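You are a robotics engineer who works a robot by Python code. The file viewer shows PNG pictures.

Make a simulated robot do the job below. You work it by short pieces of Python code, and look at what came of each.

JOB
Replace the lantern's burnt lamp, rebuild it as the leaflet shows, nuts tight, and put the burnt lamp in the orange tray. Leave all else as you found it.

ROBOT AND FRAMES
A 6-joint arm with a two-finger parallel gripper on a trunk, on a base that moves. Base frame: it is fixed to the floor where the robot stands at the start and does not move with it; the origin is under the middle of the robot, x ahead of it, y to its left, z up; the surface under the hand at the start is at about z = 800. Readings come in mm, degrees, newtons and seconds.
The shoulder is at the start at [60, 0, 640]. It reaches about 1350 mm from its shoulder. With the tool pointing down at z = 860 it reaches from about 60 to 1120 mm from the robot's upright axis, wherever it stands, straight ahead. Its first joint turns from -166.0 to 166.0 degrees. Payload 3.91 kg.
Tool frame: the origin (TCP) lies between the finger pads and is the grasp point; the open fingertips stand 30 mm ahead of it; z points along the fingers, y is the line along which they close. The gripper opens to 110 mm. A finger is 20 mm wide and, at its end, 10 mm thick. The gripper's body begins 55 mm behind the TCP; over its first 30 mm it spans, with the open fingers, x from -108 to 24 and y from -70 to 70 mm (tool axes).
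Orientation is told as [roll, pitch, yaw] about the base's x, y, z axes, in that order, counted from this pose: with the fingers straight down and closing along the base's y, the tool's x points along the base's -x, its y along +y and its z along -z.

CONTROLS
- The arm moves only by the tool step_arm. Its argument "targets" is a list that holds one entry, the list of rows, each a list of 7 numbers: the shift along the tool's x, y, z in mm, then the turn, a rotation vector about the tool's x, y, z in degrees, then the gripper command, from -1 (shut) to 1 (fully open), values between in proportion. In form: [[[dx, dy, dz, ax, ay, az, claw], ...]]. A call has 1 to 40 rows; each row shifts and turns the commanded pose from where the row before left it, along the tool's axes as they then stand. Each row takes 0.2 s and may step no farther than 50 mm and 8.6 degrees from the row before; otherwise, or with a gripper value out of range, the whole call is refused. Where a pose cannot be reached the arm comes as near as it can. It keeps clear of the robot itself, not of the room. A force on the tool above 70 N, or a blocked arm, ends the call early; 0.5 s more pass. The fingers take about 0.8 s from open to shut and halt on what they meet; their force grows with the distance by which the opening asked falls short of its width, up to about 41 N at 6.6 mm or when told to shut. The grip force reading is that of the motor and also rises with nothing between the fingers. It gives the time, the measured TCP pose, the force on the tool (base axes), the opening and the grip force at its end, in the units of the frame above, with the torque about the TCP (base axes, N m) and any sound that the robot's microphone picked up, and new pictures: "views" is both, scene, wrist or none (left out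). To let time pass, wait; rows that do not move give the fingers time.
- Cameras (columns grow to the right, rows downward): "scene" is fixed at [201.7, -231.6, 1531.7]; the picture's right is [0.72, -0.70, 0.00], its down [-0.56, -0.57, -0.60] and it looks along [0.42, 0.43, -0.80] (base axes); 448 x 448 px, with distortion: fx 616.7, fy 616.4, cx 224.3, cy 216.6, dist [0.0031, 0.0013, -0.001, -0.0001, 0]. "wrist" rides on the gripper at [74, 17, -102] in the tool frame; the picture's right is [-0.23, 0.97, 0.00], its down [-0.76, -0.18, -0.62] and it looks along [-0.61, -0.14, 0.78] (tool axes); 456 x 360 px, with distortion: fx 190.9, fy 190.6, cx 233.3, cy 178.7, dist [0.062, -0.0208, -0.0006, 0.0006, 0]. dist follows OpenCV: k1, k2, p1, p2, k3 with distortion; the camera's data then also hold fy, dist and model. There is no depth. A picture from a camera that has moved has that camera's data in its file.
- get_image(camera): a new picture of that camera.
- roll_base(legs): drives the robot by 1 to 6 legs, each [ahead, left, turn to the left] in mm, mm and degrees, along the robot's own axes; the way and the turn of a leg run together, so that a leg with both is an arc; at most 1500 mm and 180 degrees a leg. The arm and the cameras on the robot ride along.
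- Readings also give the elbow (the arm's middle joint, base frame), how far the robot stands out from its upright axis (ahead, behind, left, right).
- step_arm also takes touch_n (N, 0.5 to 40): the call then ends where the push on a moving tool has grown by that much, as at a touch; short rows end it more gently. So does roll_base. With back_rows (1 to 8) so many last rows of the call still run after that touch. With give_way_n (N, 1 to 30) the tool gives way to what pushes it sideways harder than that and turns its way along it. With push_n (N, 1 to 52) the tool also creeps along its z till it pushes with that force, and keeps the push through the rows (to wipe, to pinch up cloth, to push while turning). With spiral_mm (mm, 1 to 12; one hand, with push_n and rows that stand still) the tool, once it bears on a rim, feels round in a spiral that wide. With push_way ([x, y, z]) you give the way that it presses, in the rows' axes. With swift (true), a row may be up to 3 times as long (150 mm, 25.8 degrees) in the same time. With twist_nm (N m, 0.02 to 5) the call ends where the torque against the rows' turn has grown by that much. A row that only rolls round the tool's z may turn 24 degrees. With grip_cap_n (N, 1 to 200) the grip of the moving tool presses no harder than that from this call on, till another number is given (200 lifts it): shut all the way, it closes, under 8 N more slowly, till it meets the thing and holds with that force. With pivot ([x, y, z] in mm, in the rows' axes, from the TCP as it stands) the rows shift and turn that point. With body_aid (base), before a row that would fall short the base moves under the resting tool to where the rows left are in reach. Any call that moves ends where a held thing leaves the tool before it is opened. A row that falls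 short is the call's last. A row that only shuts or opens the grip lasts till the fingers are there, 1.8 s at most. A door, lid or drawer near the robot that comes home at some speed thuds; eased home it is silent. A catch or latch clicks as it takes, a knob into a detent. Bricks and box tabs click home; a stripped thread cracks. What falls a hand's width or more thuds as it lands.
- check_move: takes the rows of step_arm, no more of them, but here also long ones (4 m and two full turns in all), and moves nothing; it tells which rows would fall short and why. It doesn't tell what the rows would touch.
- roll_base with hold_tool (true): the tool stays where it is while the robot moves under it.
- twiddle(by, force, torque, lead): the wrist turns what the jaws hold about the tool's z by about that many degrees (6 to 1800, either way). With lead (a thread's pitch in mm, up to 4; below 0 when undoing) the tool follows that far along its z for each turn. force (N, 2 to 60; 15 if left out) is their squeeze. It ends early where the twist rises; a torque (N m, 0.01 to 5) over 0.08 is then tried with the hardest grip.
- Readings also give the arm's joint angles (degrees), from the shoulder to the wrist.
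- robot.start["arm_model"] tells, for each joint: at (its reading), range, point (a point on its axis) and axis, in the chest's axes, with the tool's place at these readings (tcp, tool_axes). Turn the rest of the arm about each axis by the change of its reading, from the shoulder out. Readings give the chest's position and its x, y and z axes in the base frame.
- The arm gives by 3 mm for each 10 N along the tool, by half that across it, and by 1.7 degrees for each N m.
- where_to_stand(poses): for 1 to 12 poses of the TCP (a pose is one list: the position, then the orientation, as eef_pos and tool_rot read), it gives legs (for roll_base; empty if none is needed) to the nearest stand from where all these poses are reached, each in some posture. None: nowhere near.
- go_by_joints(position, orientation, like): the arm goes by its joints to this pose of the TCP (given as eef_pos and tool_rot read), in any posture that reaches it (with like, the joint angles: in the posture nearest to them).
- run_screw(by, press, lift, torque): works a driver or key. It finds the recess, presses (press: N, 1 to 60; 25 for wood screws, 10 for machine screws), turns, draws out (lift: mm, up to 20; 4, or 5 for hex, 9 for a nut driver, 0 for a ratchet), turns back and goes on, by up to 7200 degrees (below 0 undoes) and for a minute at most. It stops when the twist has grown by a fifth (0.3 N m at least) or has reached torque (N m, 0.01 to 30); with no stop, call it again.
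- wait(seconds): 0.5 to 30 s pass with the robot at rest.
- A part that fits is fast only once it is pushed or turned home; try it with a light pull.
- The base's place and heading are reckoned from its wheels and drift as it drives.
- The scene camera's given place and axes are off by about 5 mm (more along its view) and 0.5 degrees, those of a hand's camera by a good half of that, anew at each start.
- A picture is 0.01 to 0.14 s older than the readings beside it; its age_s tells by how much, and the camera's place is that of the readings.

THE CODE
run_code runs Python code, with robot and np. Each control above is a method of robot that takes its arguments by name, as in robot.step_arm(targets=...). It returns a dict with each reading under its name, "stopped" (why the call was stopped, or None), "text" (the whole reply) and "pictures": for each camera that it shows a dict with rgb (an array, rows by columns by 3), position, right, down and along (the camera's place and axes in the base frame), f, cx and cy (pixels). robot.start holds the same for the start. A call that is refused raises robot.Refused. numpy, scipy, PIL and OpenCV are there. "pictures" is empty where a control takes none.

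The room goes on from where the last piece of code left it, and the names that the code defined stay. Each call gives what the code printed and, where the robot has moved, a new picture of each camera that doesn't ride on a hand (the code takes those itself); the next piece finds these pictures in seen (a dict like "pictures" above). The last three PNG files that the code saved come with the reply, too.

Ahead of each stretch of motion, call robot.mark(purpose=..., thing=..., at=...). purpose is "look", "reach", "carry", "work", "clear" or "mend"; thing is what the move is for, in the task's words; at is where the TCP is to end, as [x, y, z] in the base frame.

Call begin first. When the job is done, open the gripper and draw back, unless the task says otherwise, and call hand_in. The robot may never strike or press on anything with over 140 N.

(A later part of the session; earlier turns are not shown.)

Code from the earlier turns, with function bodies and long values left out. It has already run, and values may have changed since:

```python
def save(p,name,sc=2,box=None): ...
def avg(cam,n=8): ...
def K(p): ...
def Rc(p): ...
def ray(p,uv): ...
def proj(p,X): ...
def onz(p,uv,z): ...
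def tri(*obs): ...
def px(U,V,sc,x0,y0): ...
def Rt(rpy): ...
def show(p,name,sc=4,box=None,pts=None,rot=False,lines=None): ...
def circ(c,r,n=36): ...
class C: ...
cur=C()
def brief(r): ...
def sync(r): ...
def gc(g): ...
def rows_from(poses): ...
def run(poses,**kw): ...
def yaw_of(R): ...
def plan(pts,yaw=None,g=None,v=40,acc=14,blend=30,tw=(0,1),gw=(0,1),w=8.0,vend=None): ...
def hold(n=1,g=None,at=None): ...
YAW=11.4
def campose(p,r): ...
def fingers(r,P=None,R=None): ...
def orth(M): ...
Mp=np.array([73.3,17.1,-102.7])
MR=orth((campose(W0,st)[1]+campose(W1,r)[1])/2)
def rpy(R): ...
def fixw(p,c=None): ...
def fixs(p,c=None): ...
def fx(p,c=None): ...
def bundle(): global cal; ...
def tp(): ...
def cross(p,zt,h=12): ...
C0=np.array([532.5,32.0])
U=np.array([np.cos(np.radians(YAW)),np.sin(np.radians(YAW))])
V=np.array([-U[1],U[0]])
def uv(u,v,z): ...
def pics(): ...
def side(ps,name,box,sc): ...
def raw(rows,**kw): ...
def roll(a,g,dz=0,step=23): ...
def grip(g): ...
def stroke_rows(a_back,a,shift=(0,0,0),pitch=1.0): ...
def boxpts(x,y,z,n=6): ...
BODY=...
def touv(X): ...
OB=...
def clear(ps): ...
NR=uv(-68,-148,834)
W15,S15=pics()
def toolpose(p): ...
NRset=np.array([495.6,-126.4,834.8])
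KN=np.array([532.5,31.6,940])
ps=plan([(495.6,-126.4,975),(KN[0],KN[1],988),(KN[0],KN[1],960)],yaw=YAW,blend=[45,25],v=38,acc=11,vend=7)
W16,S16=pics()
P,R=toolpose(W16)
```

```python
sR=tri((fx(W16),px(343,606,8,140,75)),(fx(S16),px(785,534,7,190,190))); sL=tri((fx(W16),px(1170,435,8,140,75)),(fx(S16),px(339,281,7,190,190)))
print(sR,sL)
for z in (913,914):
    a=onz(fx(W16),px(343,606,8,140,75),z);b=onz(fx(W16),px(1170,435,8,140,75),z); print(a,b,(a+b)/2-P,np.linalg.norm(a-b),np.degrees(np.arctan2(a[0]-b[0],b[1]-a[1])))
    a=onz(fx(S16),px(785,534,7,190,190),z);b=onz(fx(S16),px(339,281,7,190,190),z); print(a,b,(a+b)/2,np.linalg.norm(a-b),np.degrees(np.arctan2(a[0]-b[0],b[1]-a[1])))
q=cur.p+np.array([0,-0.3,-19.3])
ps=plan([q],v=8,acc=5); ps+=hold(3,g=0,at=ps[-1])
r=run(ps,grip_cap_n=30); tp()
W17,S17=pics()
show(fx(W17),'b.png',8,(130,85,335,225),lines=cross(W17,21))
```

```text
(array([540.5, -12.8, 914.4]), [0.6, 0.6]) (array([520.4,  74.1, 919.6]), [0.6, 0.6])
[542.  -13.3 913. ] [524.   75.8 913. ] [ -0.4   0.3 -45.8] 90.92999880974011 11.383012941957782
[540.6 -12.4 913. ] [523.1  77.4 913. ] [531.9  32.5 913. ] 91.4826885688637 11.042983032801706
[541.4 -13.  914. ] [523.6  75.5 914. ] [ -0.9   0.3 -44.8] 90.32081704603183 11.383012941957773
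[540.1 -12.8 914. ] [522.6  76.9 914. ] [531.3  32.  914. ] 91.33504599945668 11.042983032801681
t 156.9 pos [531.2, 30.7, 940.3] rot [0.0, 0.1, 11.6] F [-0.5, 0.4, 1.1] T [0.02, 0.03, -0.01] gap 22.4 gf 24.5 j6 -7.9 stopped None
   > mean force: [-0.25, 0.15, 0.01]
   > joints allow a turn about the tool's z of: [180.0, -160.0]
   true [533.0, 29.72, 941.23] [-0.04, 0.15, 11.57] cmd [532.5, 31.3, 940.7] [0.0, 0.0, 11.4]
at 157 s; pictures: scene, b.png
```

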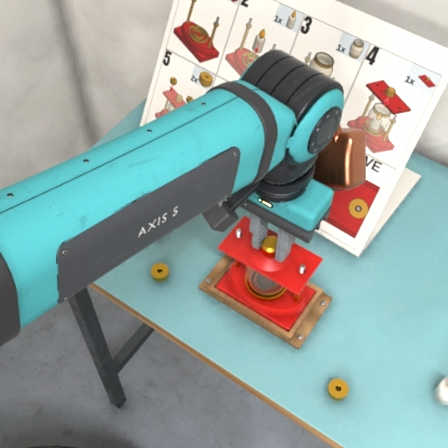

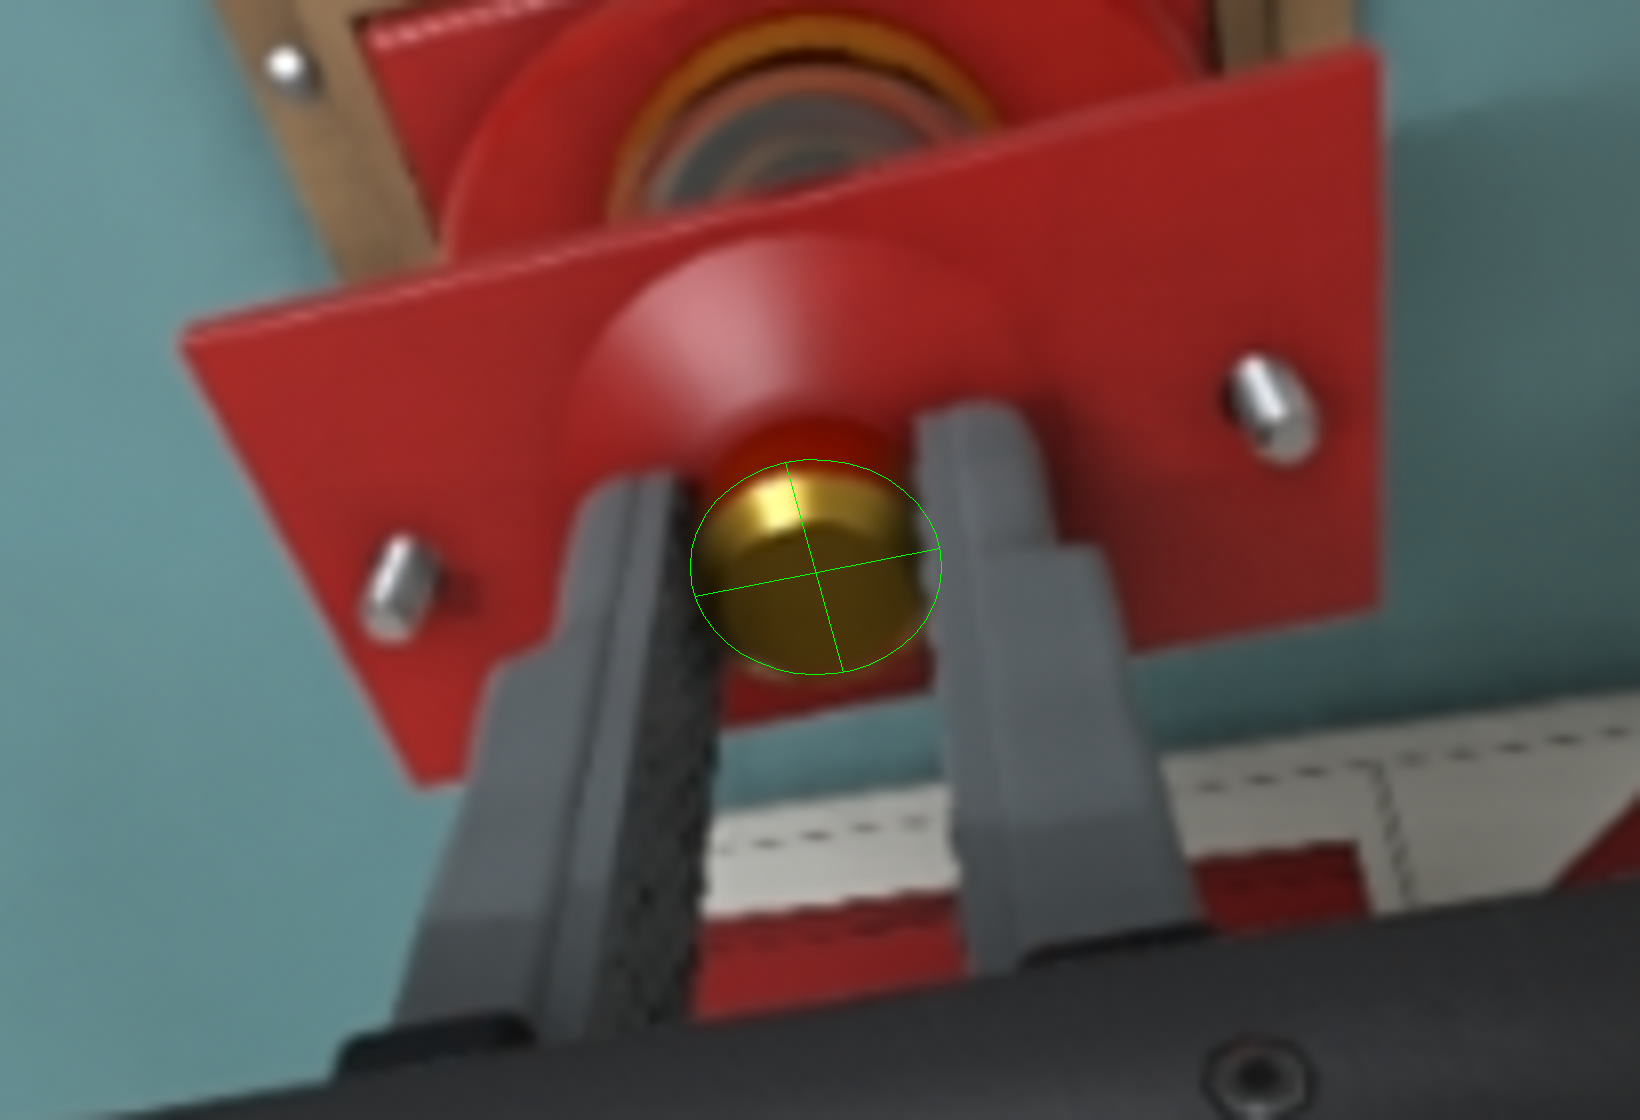

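```python
PLhome=cur.p.copy()
PL=uv(105,-185,843)
robot.mark(purpose='carry',thing='top plate',at=PL.round(1).tolist())
r=run(plan([cur.p+[0,0.3,22]],v=5,acc=3),touch_n=4); tp()
W18,S18=pics()
show(fx(W18),'b.png',8,(130,85,335,225))
show(fx(S18),'c.png',7,(190,190,345,345))
show(W18,'a.png',2.5)
```

```text
t 158.6 pos [532.7, 31.6, 962.2] rot [0.1, 0.0, 11.6] F [0.4, 0.3, -0.1] T [-0.05, -0.01, -0.01] gap 22.4 gf 24.9 j6 -7.9 stopped None
   > joints allow a turn about the tool's z of: [180.0, -160.0]
   true [533.19, 31.39, 961.59] [0.05, 0.08, 11.55] cmd [532.5, 31.6, 962.7] [0.0, 0.0, 11.4]
at 159 s; pictures: scene, b.png, c.png, a.png
```

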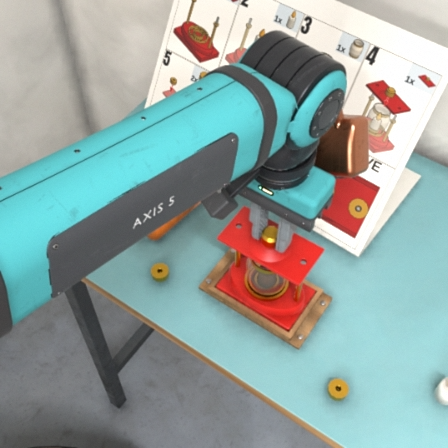

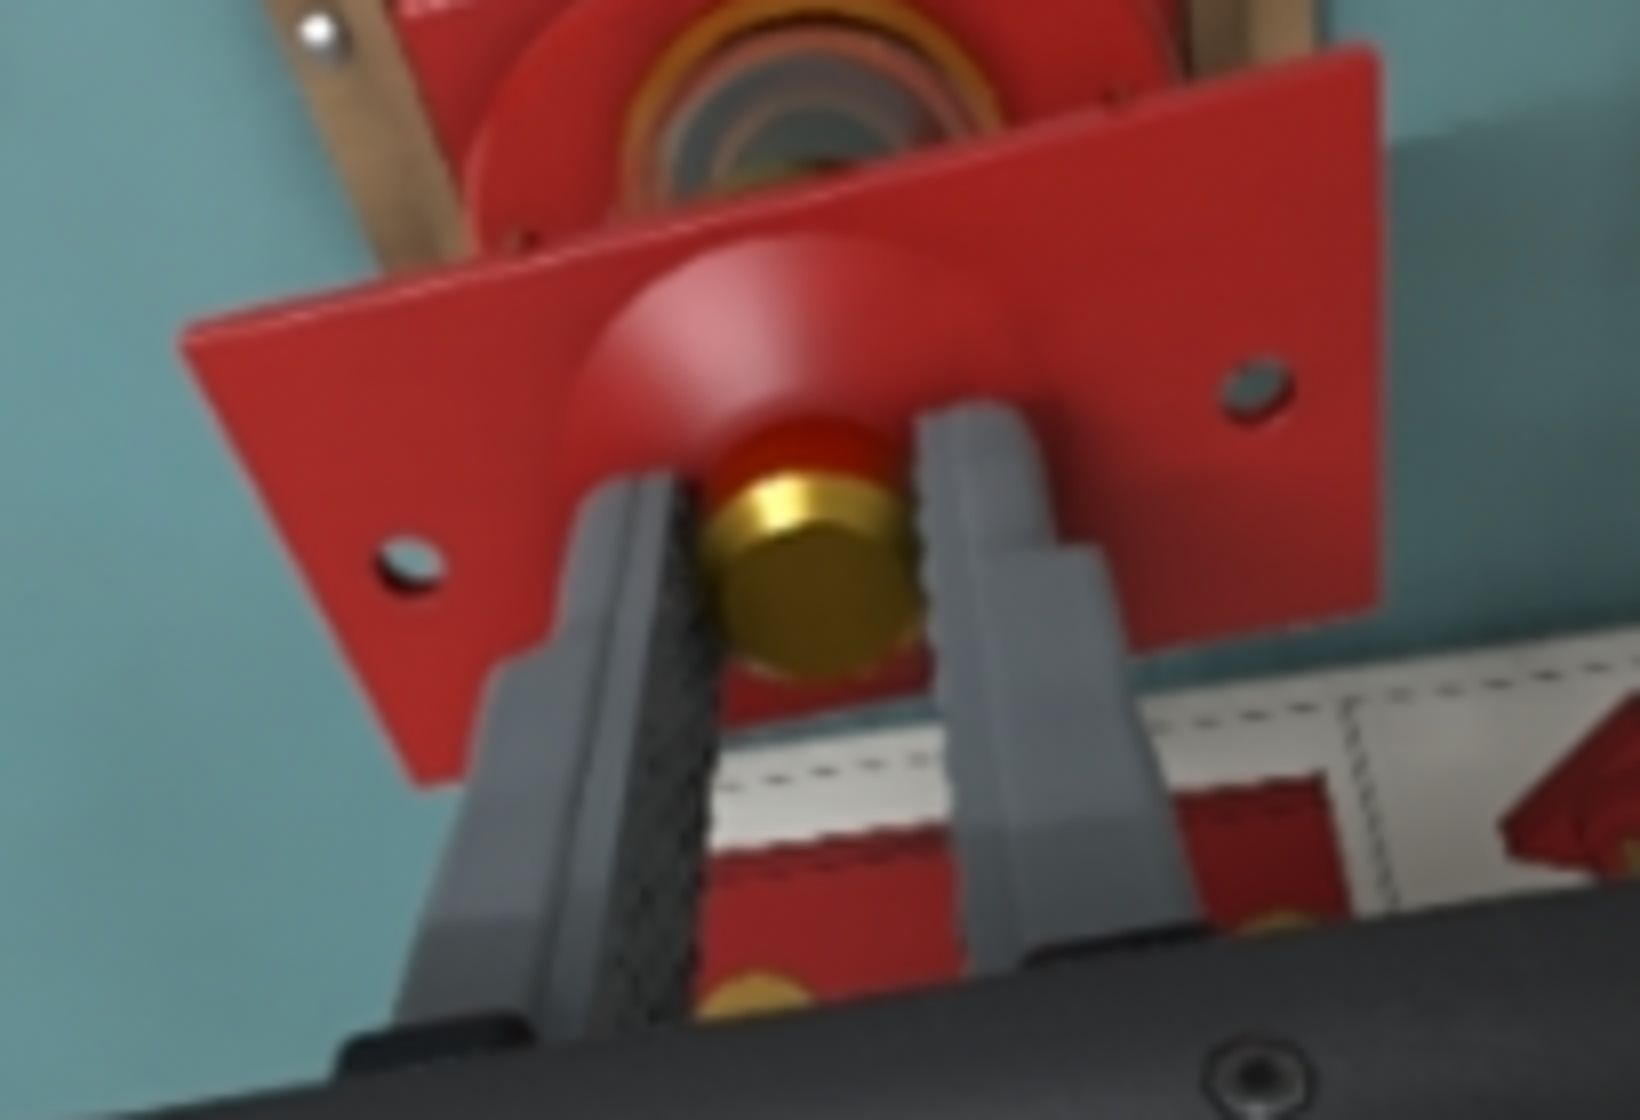

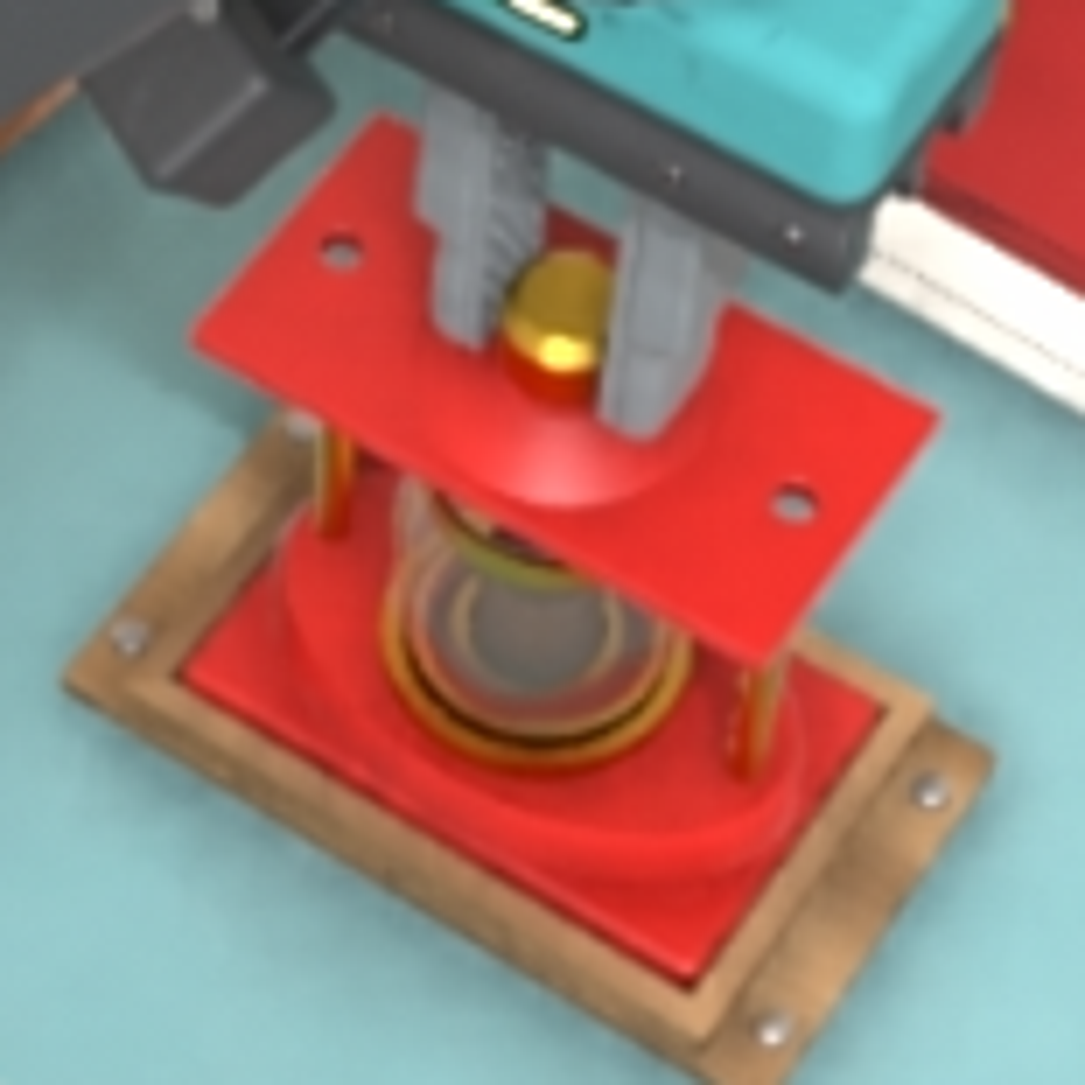

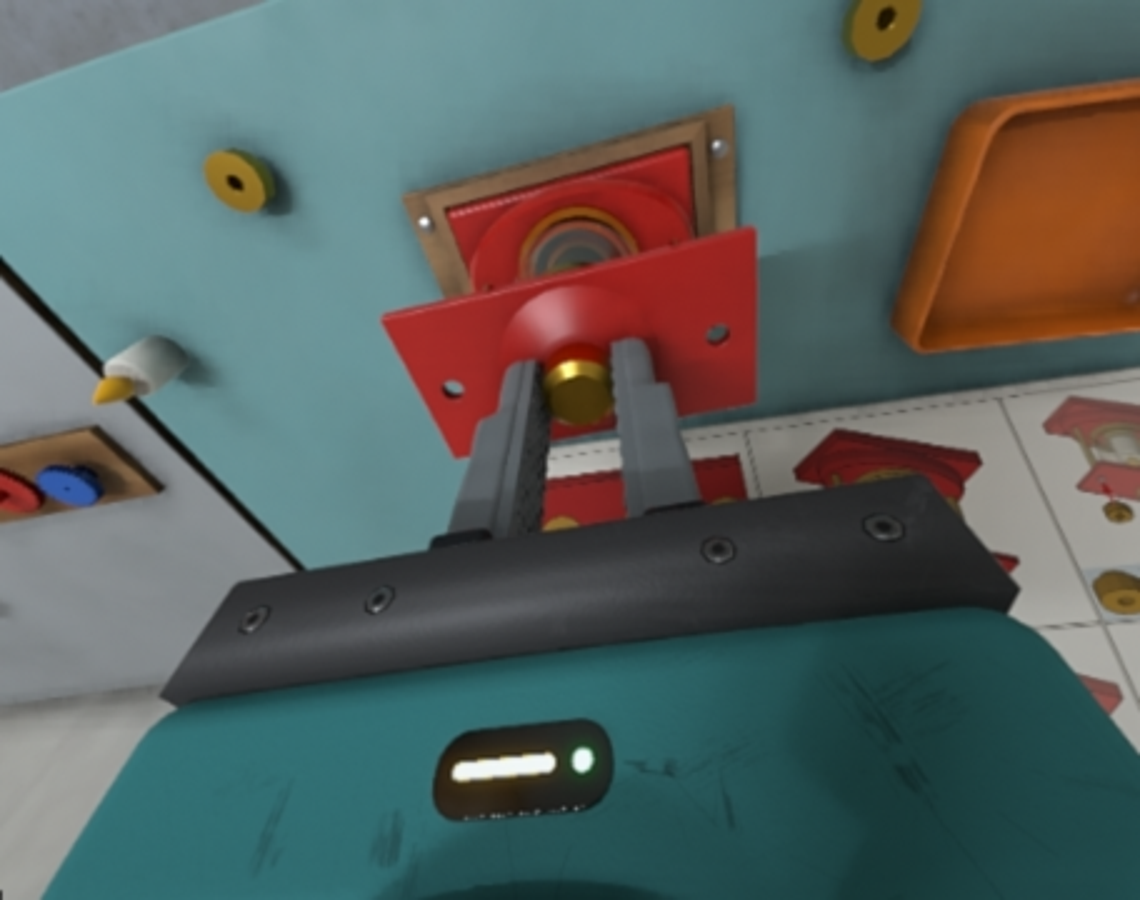

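```python
ps=plan([cur.p+[0,0,18],(PL[0],PL[1],970),(PL[0],PL[1],854)],blend=[14,55],v=35,acc=9)
assert clear(ps)>12
r=run(ps)
r=run(plan([(PL[0],PL[1],838)],v=2.5,acc=3),touch_n=3); tp()
W19,S19=pics()
show(fx(W19),'b.png',7,(130,85,335,225))
show(fx(S19),'c.png',7,(190,190,345,345))
show(W19,'a.png',2.5)
```

```text
rows 13 clear {'lantern': 75, 'newlamp': 71, 'tray': 210, 'leaflet': 48}
t 161.5 pos [671.2, -130.7, 853.1] rot [0.1, 0.1, 11.6] F [-0.2, 0.4, -1.0] T [0.03, 0.03, 0.01] gap 22.4 gf 24.4 j6 -23.6 stopped None
   > joints allow a turn about the tool's z of: [190.0, -150.0]
t 163.4 pos [672.4, -129.4, 841.9] rot [0.1, 0.0, 11.6] F [0.1, -0.2, 1.4] T [0.02, -0.05, -0.01] gap 22.4 gf 24.2 j6 -23.6 stopped stopped in row 7: the force on the tool changed by as much as was asked; the commanded pose now lies on the row's line, as far along as the tool got
   > joints allow a turn about the tool's z of: [190.0, -150.0]
   > stopped in row 7: the force on the tool changed by as much as was asked; the commanded pose now lies on the row's line, as far along as the tool got
   true [673.42, -129.41, 842.76] [0.08, -0.06, 11.48] cmd [672.4, -129.4, 841.9] [0.1, 0.0, 11.6]
at 163 s; pictures: scene, b.png, c.png, a.png
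```

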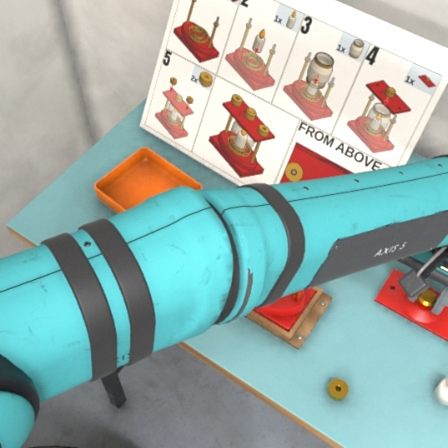

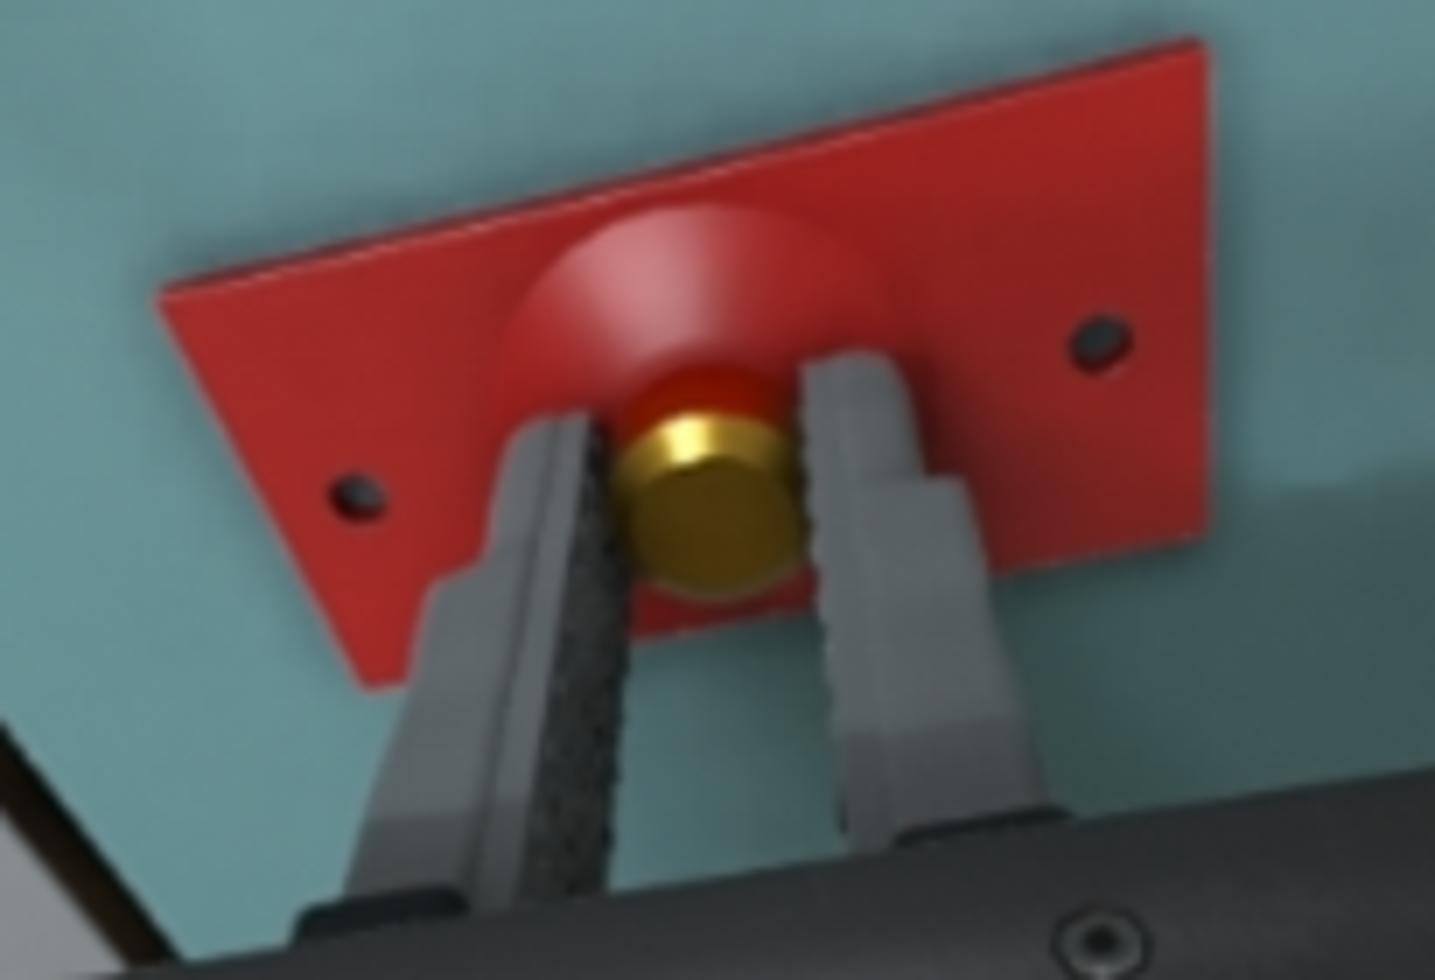

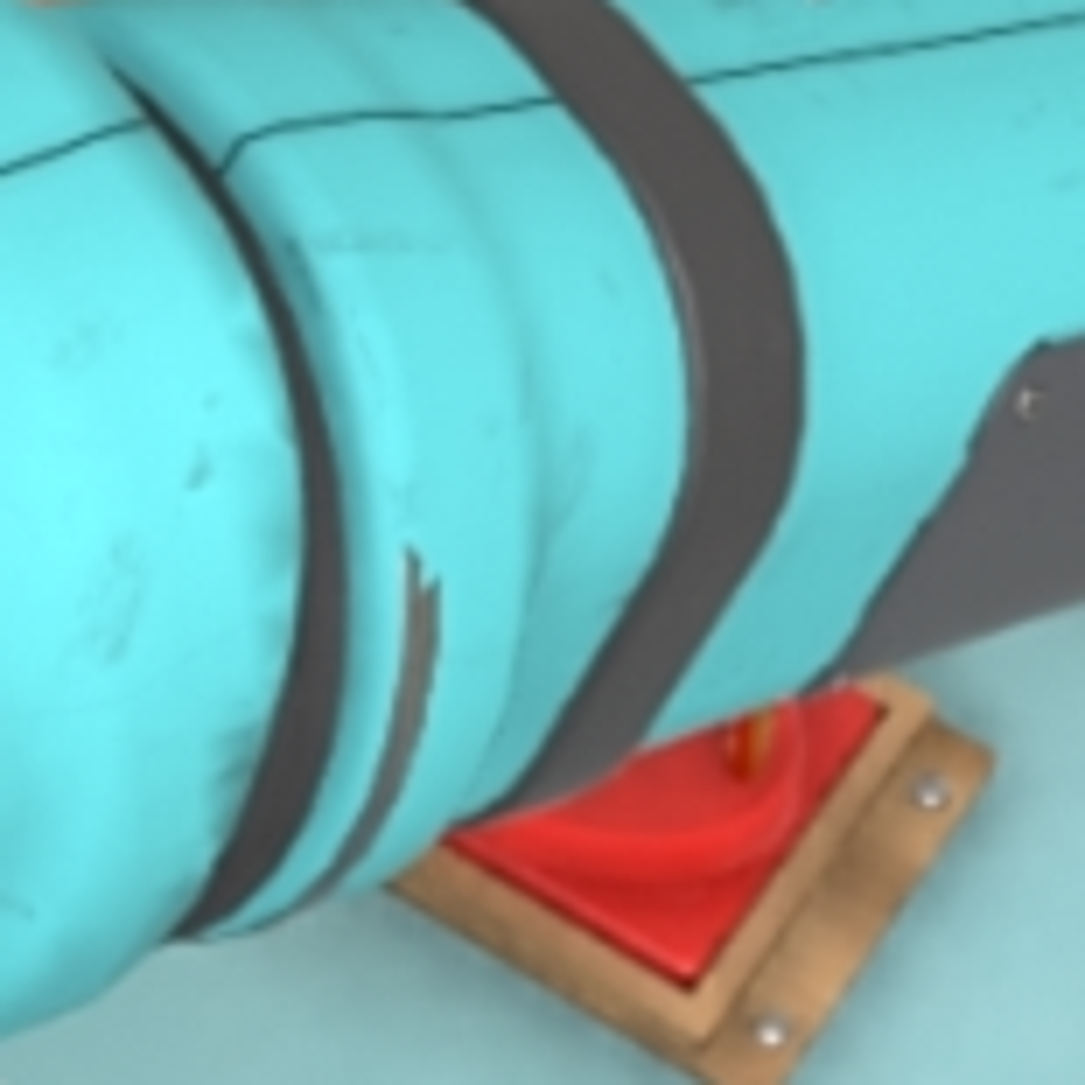

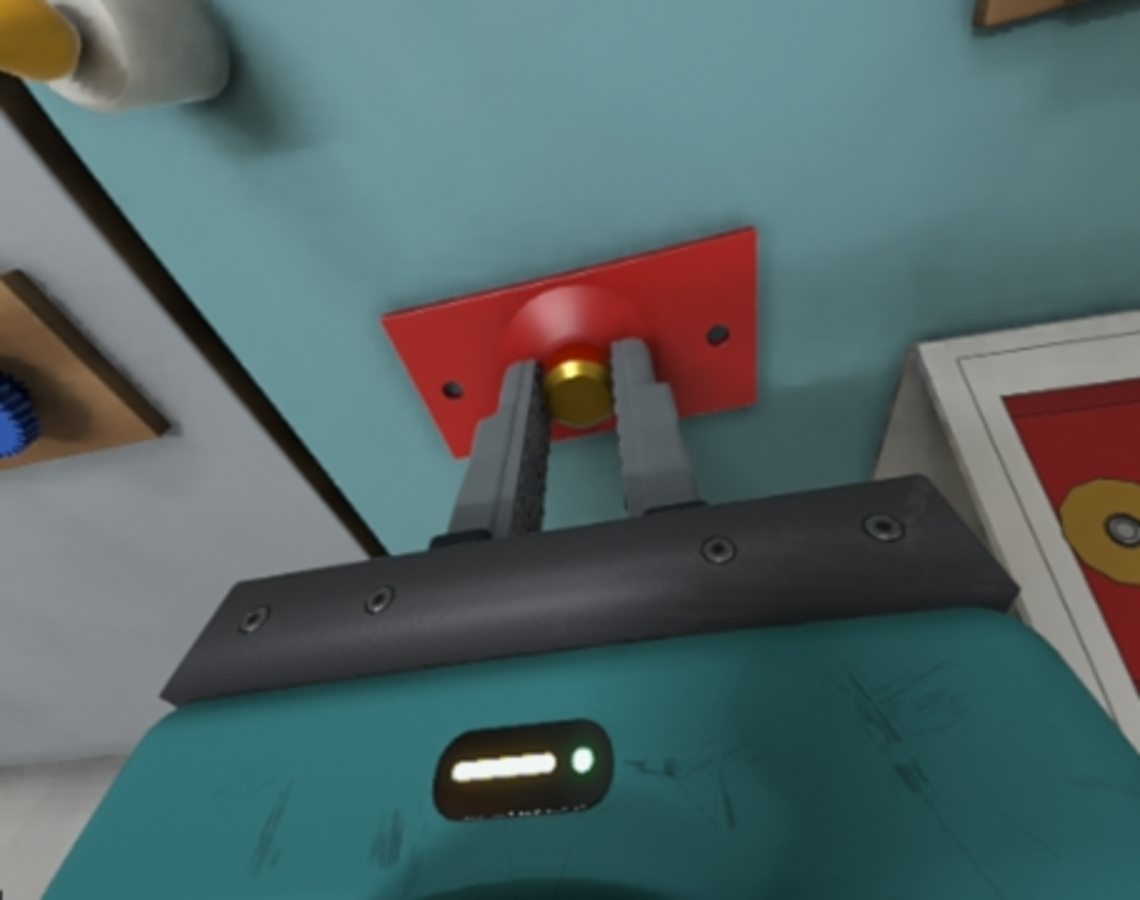

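```python
PLset=np.array([672.4,-129.2,842.3])
cur.p=PLset.copy(); cur.R=Rt([0.03,0,11.45])
robot.mark(purpose='clear',thing='top plate',at=[672.4,-129.2,900])
r=run(hold(1,g=36))
Y2=58
robot.mark(purpose='reach',thing='glass',at=[532.3,31.6,887])
ps=plan([(672.4,-129.2,975),(532.3,31.6,985),(532.3,31.6,955)],yaw=Y2,g=78,gw=(.15,.7),tw=(.25,.9),blend=[55,25],v=38,acc=11,vend=7)
assert clear(ps)>12
r=run(ps); tp()
W20,S20=pics(); P,R=toolpose(W20); print(P)
show(fx(W20),'a.png',7,(130,40,335,225))
show(fx(S20),'c.png',7,(190,190,345,345))
show(fx(W20),'b.png',7,(130,40,335,225),lines=[circ((532.3,31.6,z),rr) for z,rr in((899,23),(866,27),(836,28))])
```

```text
t 163.9 pos [671.9, -129.8, 841.6] rot [0.1, 0.0, 11.6] F [0.2, -0.6, -0.8] T [0.0, 0.0, -0.02] gap 36.4 gf 0.1 j6 -23.7 stopped None
   > mean force: [-0.04, -0.24, 0.06]
   > joints allow a turn about the tool's z of: [190.0, -150.0]
rows 14 clear {'lantern': 76, 'newlamp': 68, 'tray': 187, 'leaflet': 51}
t 167.2 pos [531.8, 32.4, 956.6] rot [0.1, 0.3, 57.9] F [-0.4, 0.0, -1.2] T [0.0, -0.03, 0.03] gap 77.7 gf 0.0 j6 -53.9 stopped None
   > joints allow a turn about the tool's z of: [220.0, -110.0]
   true [531.97, 32.13, 955.62] [0.14, 0.19, 57.88] cmd [532.3, 31.6, 955.0] [0.0, 0.0, 58.0]
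[531.9  32.3 956.2]
at 167 s; pictures: scene, a.png, c.png, b.png
```

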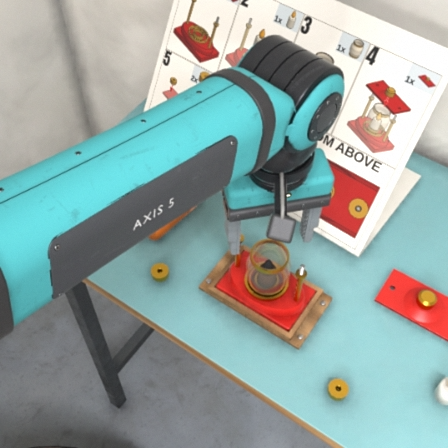

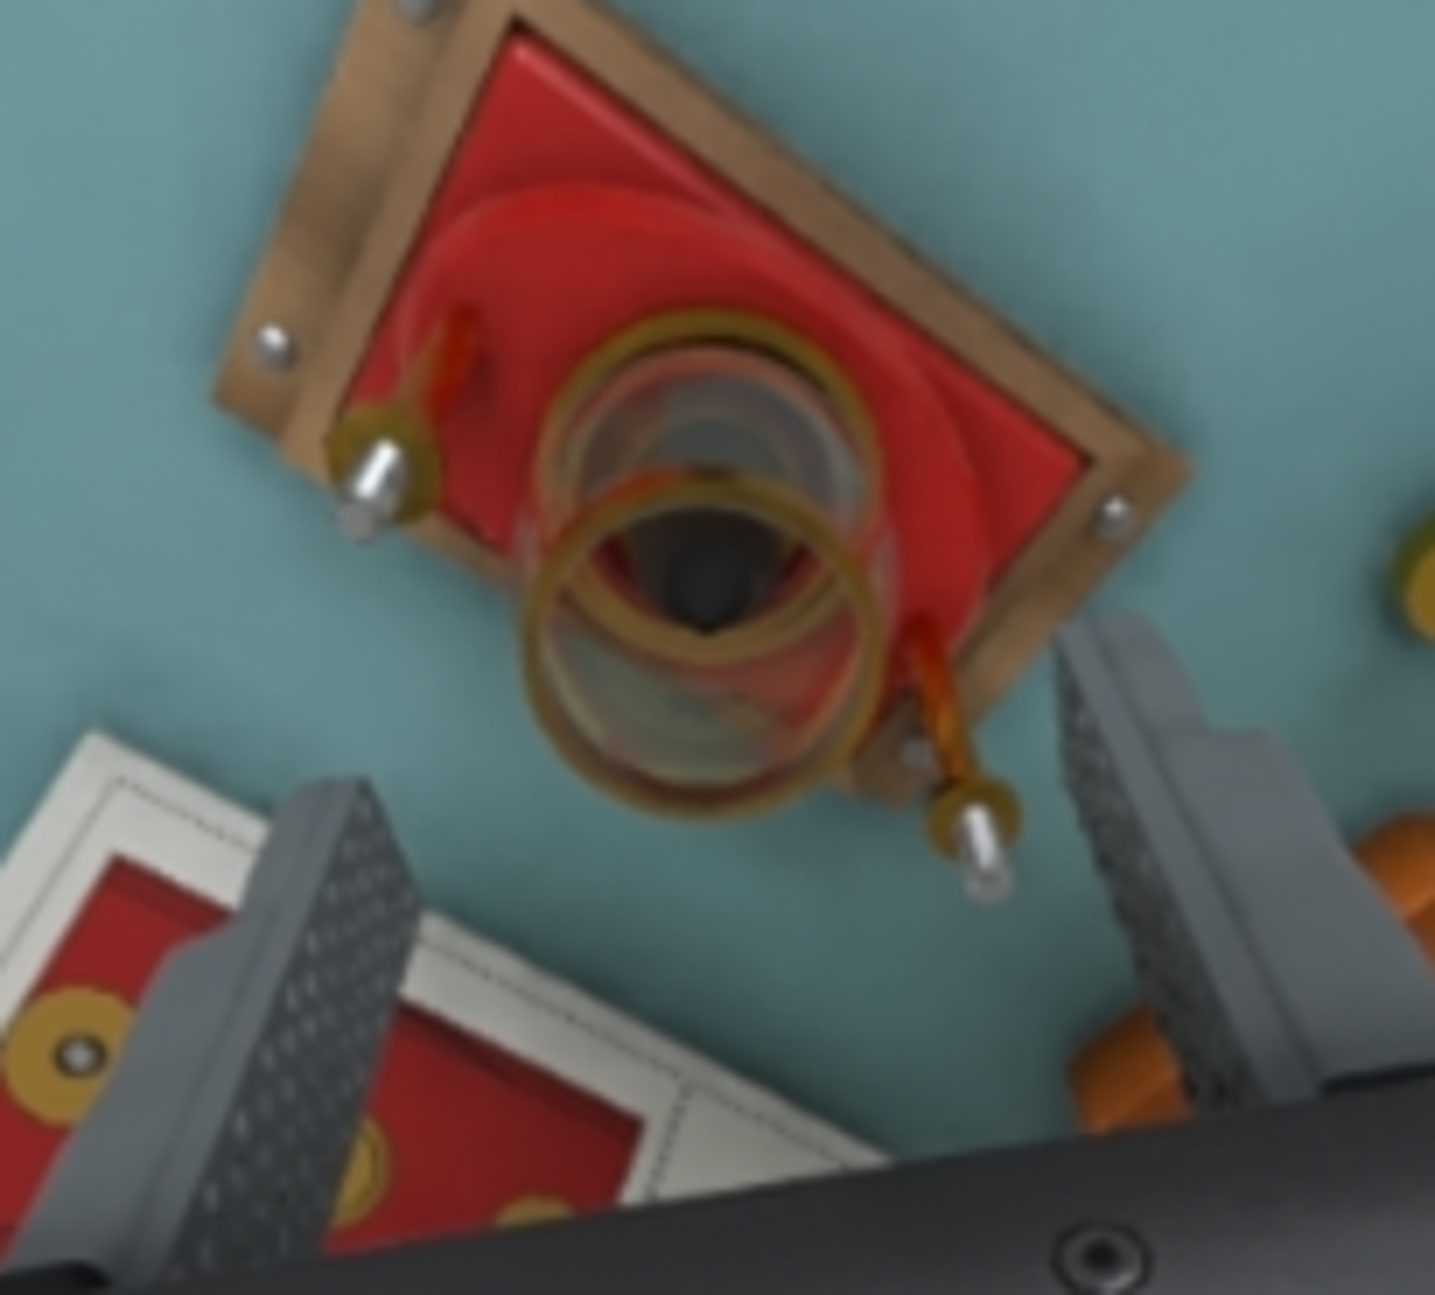

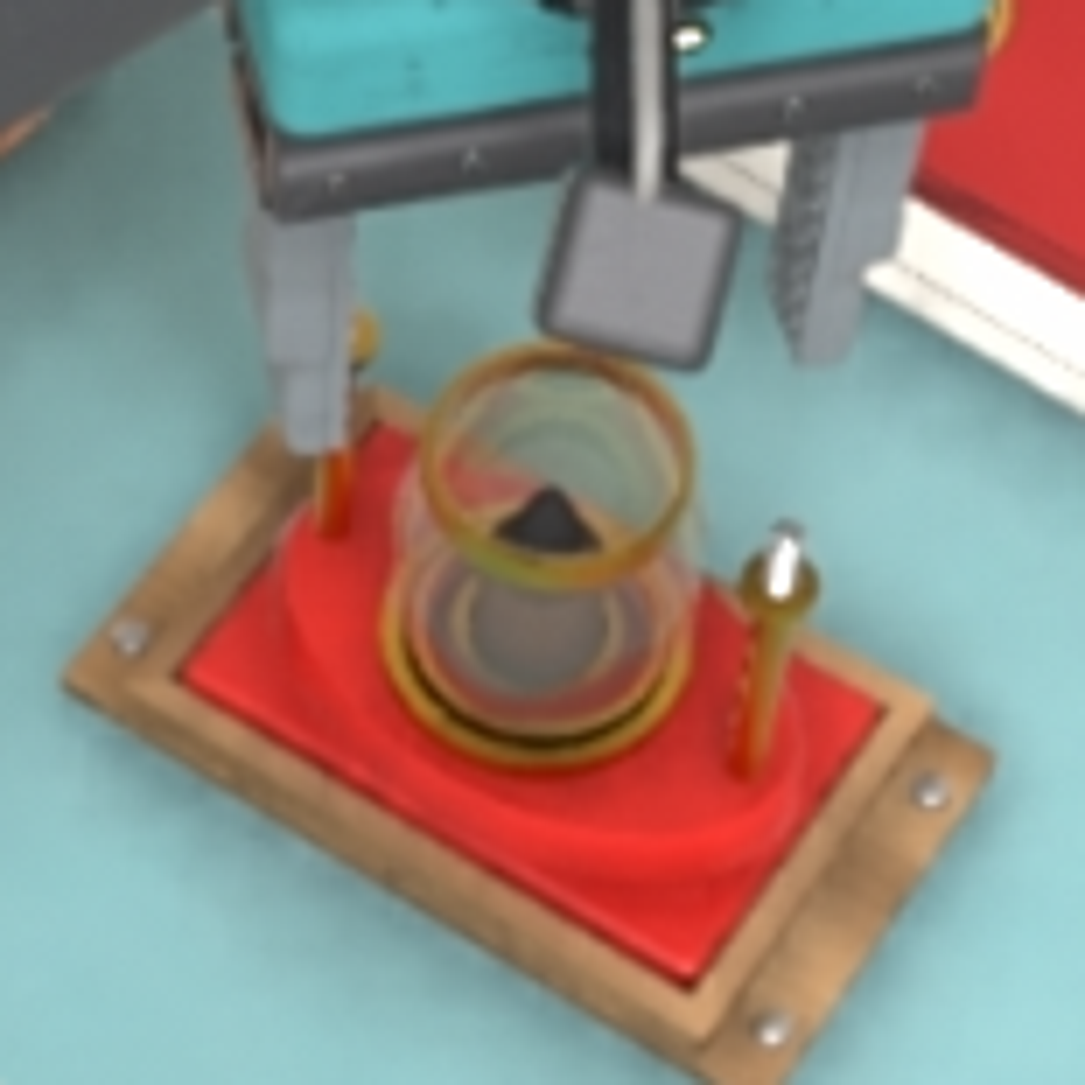

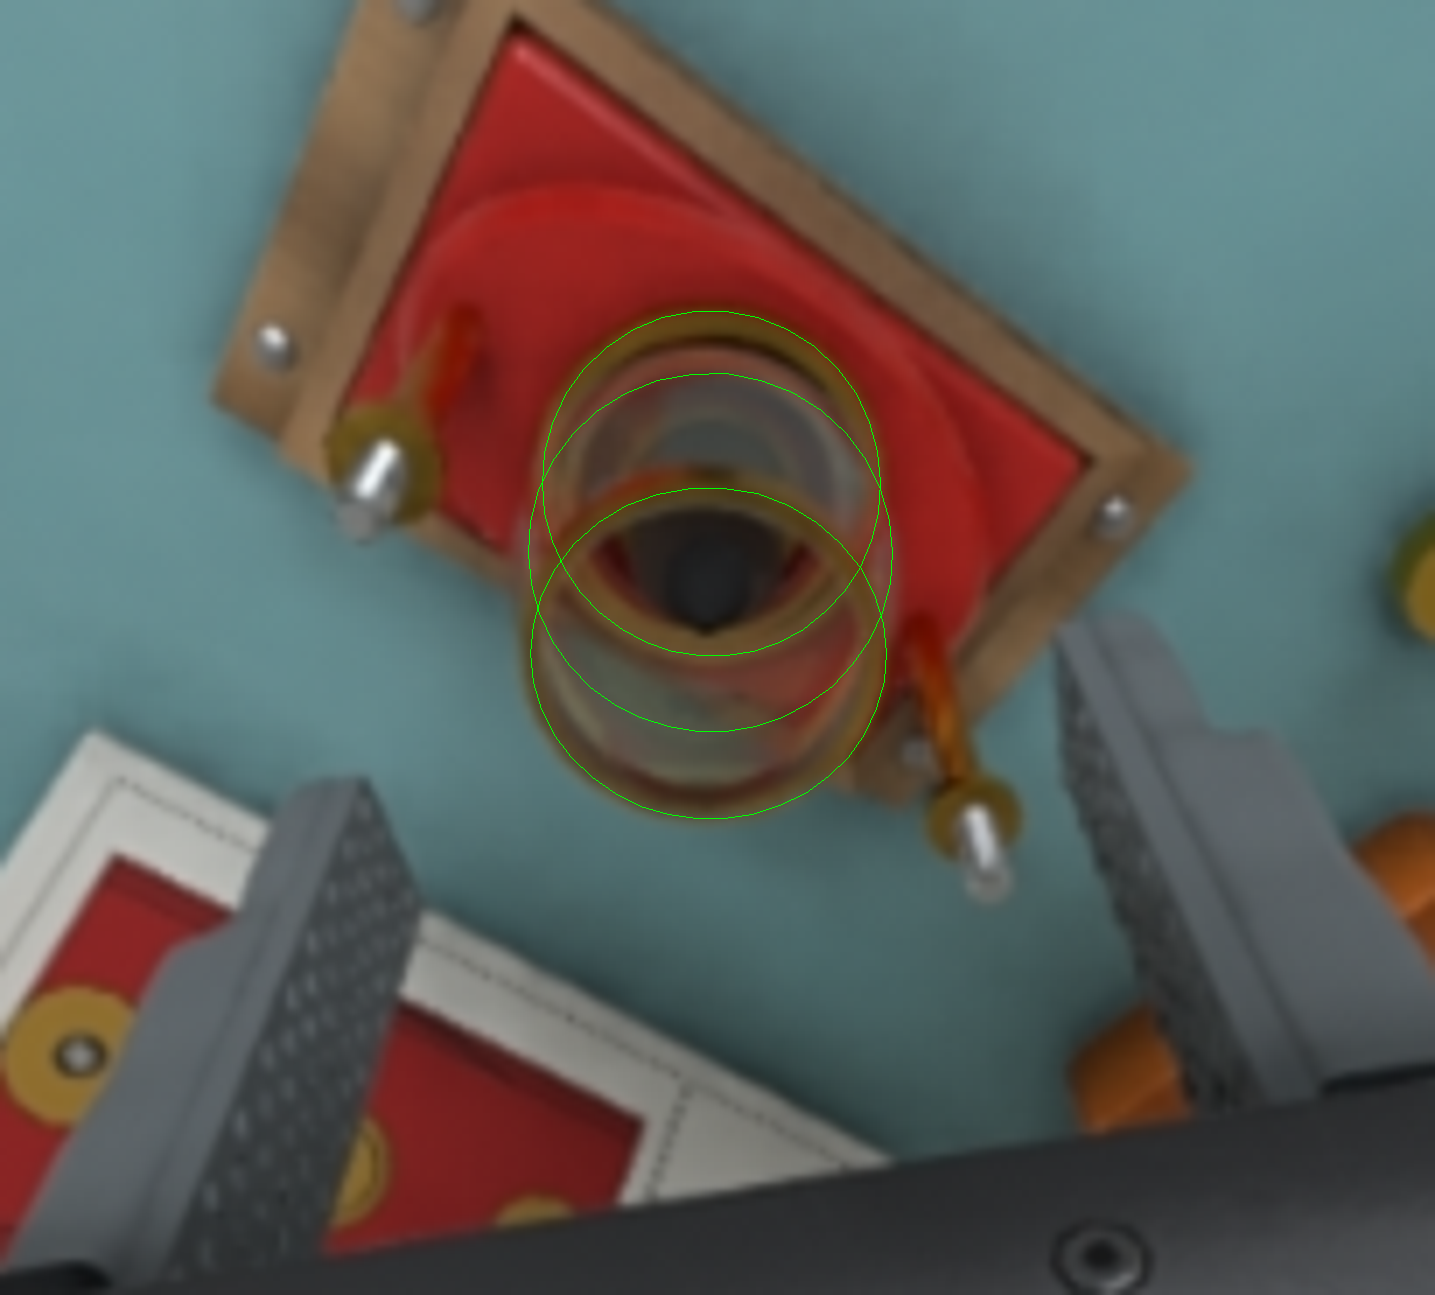

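```python
ps=plan([(532.8,31.0,886)],g=68,v=20,acc=8,vend=6); ps+=hold(3,g=0,at=ps[-1])
r=run(ps,grip_cap_n=14); tp()
W21,S21=pics(); P,R=toolpose(W21); print(P)
show(fx(W21),'a.png',7,(130,60,335,235))
show(fx(S21),'c.png',7,(190,190,345,345))
```

```text
t 170.6 pos [531.8, 31.4, 886.7] rot [-0.2, -0.1, 58.0] F [0.5, -0.9, 0.9] T [0.01, 0.02, 0.0] gap 55.6 gf 12.2 j6 -54.0 stopped None
   > mean force: [0.16, -0.26, 0.15]
   > joints allow a turn about the tool's z of: [220.0, -110.0]
   true [531.58, 31.38, 887.47] [-0.17, -0.09, 57.79] cmd [532.8, 31.0, 886.0] [0.0, 0.0, 58.0]
[531.7  31.4 887. ]
at 171 s; pictures: scene, a.png, c.png
```

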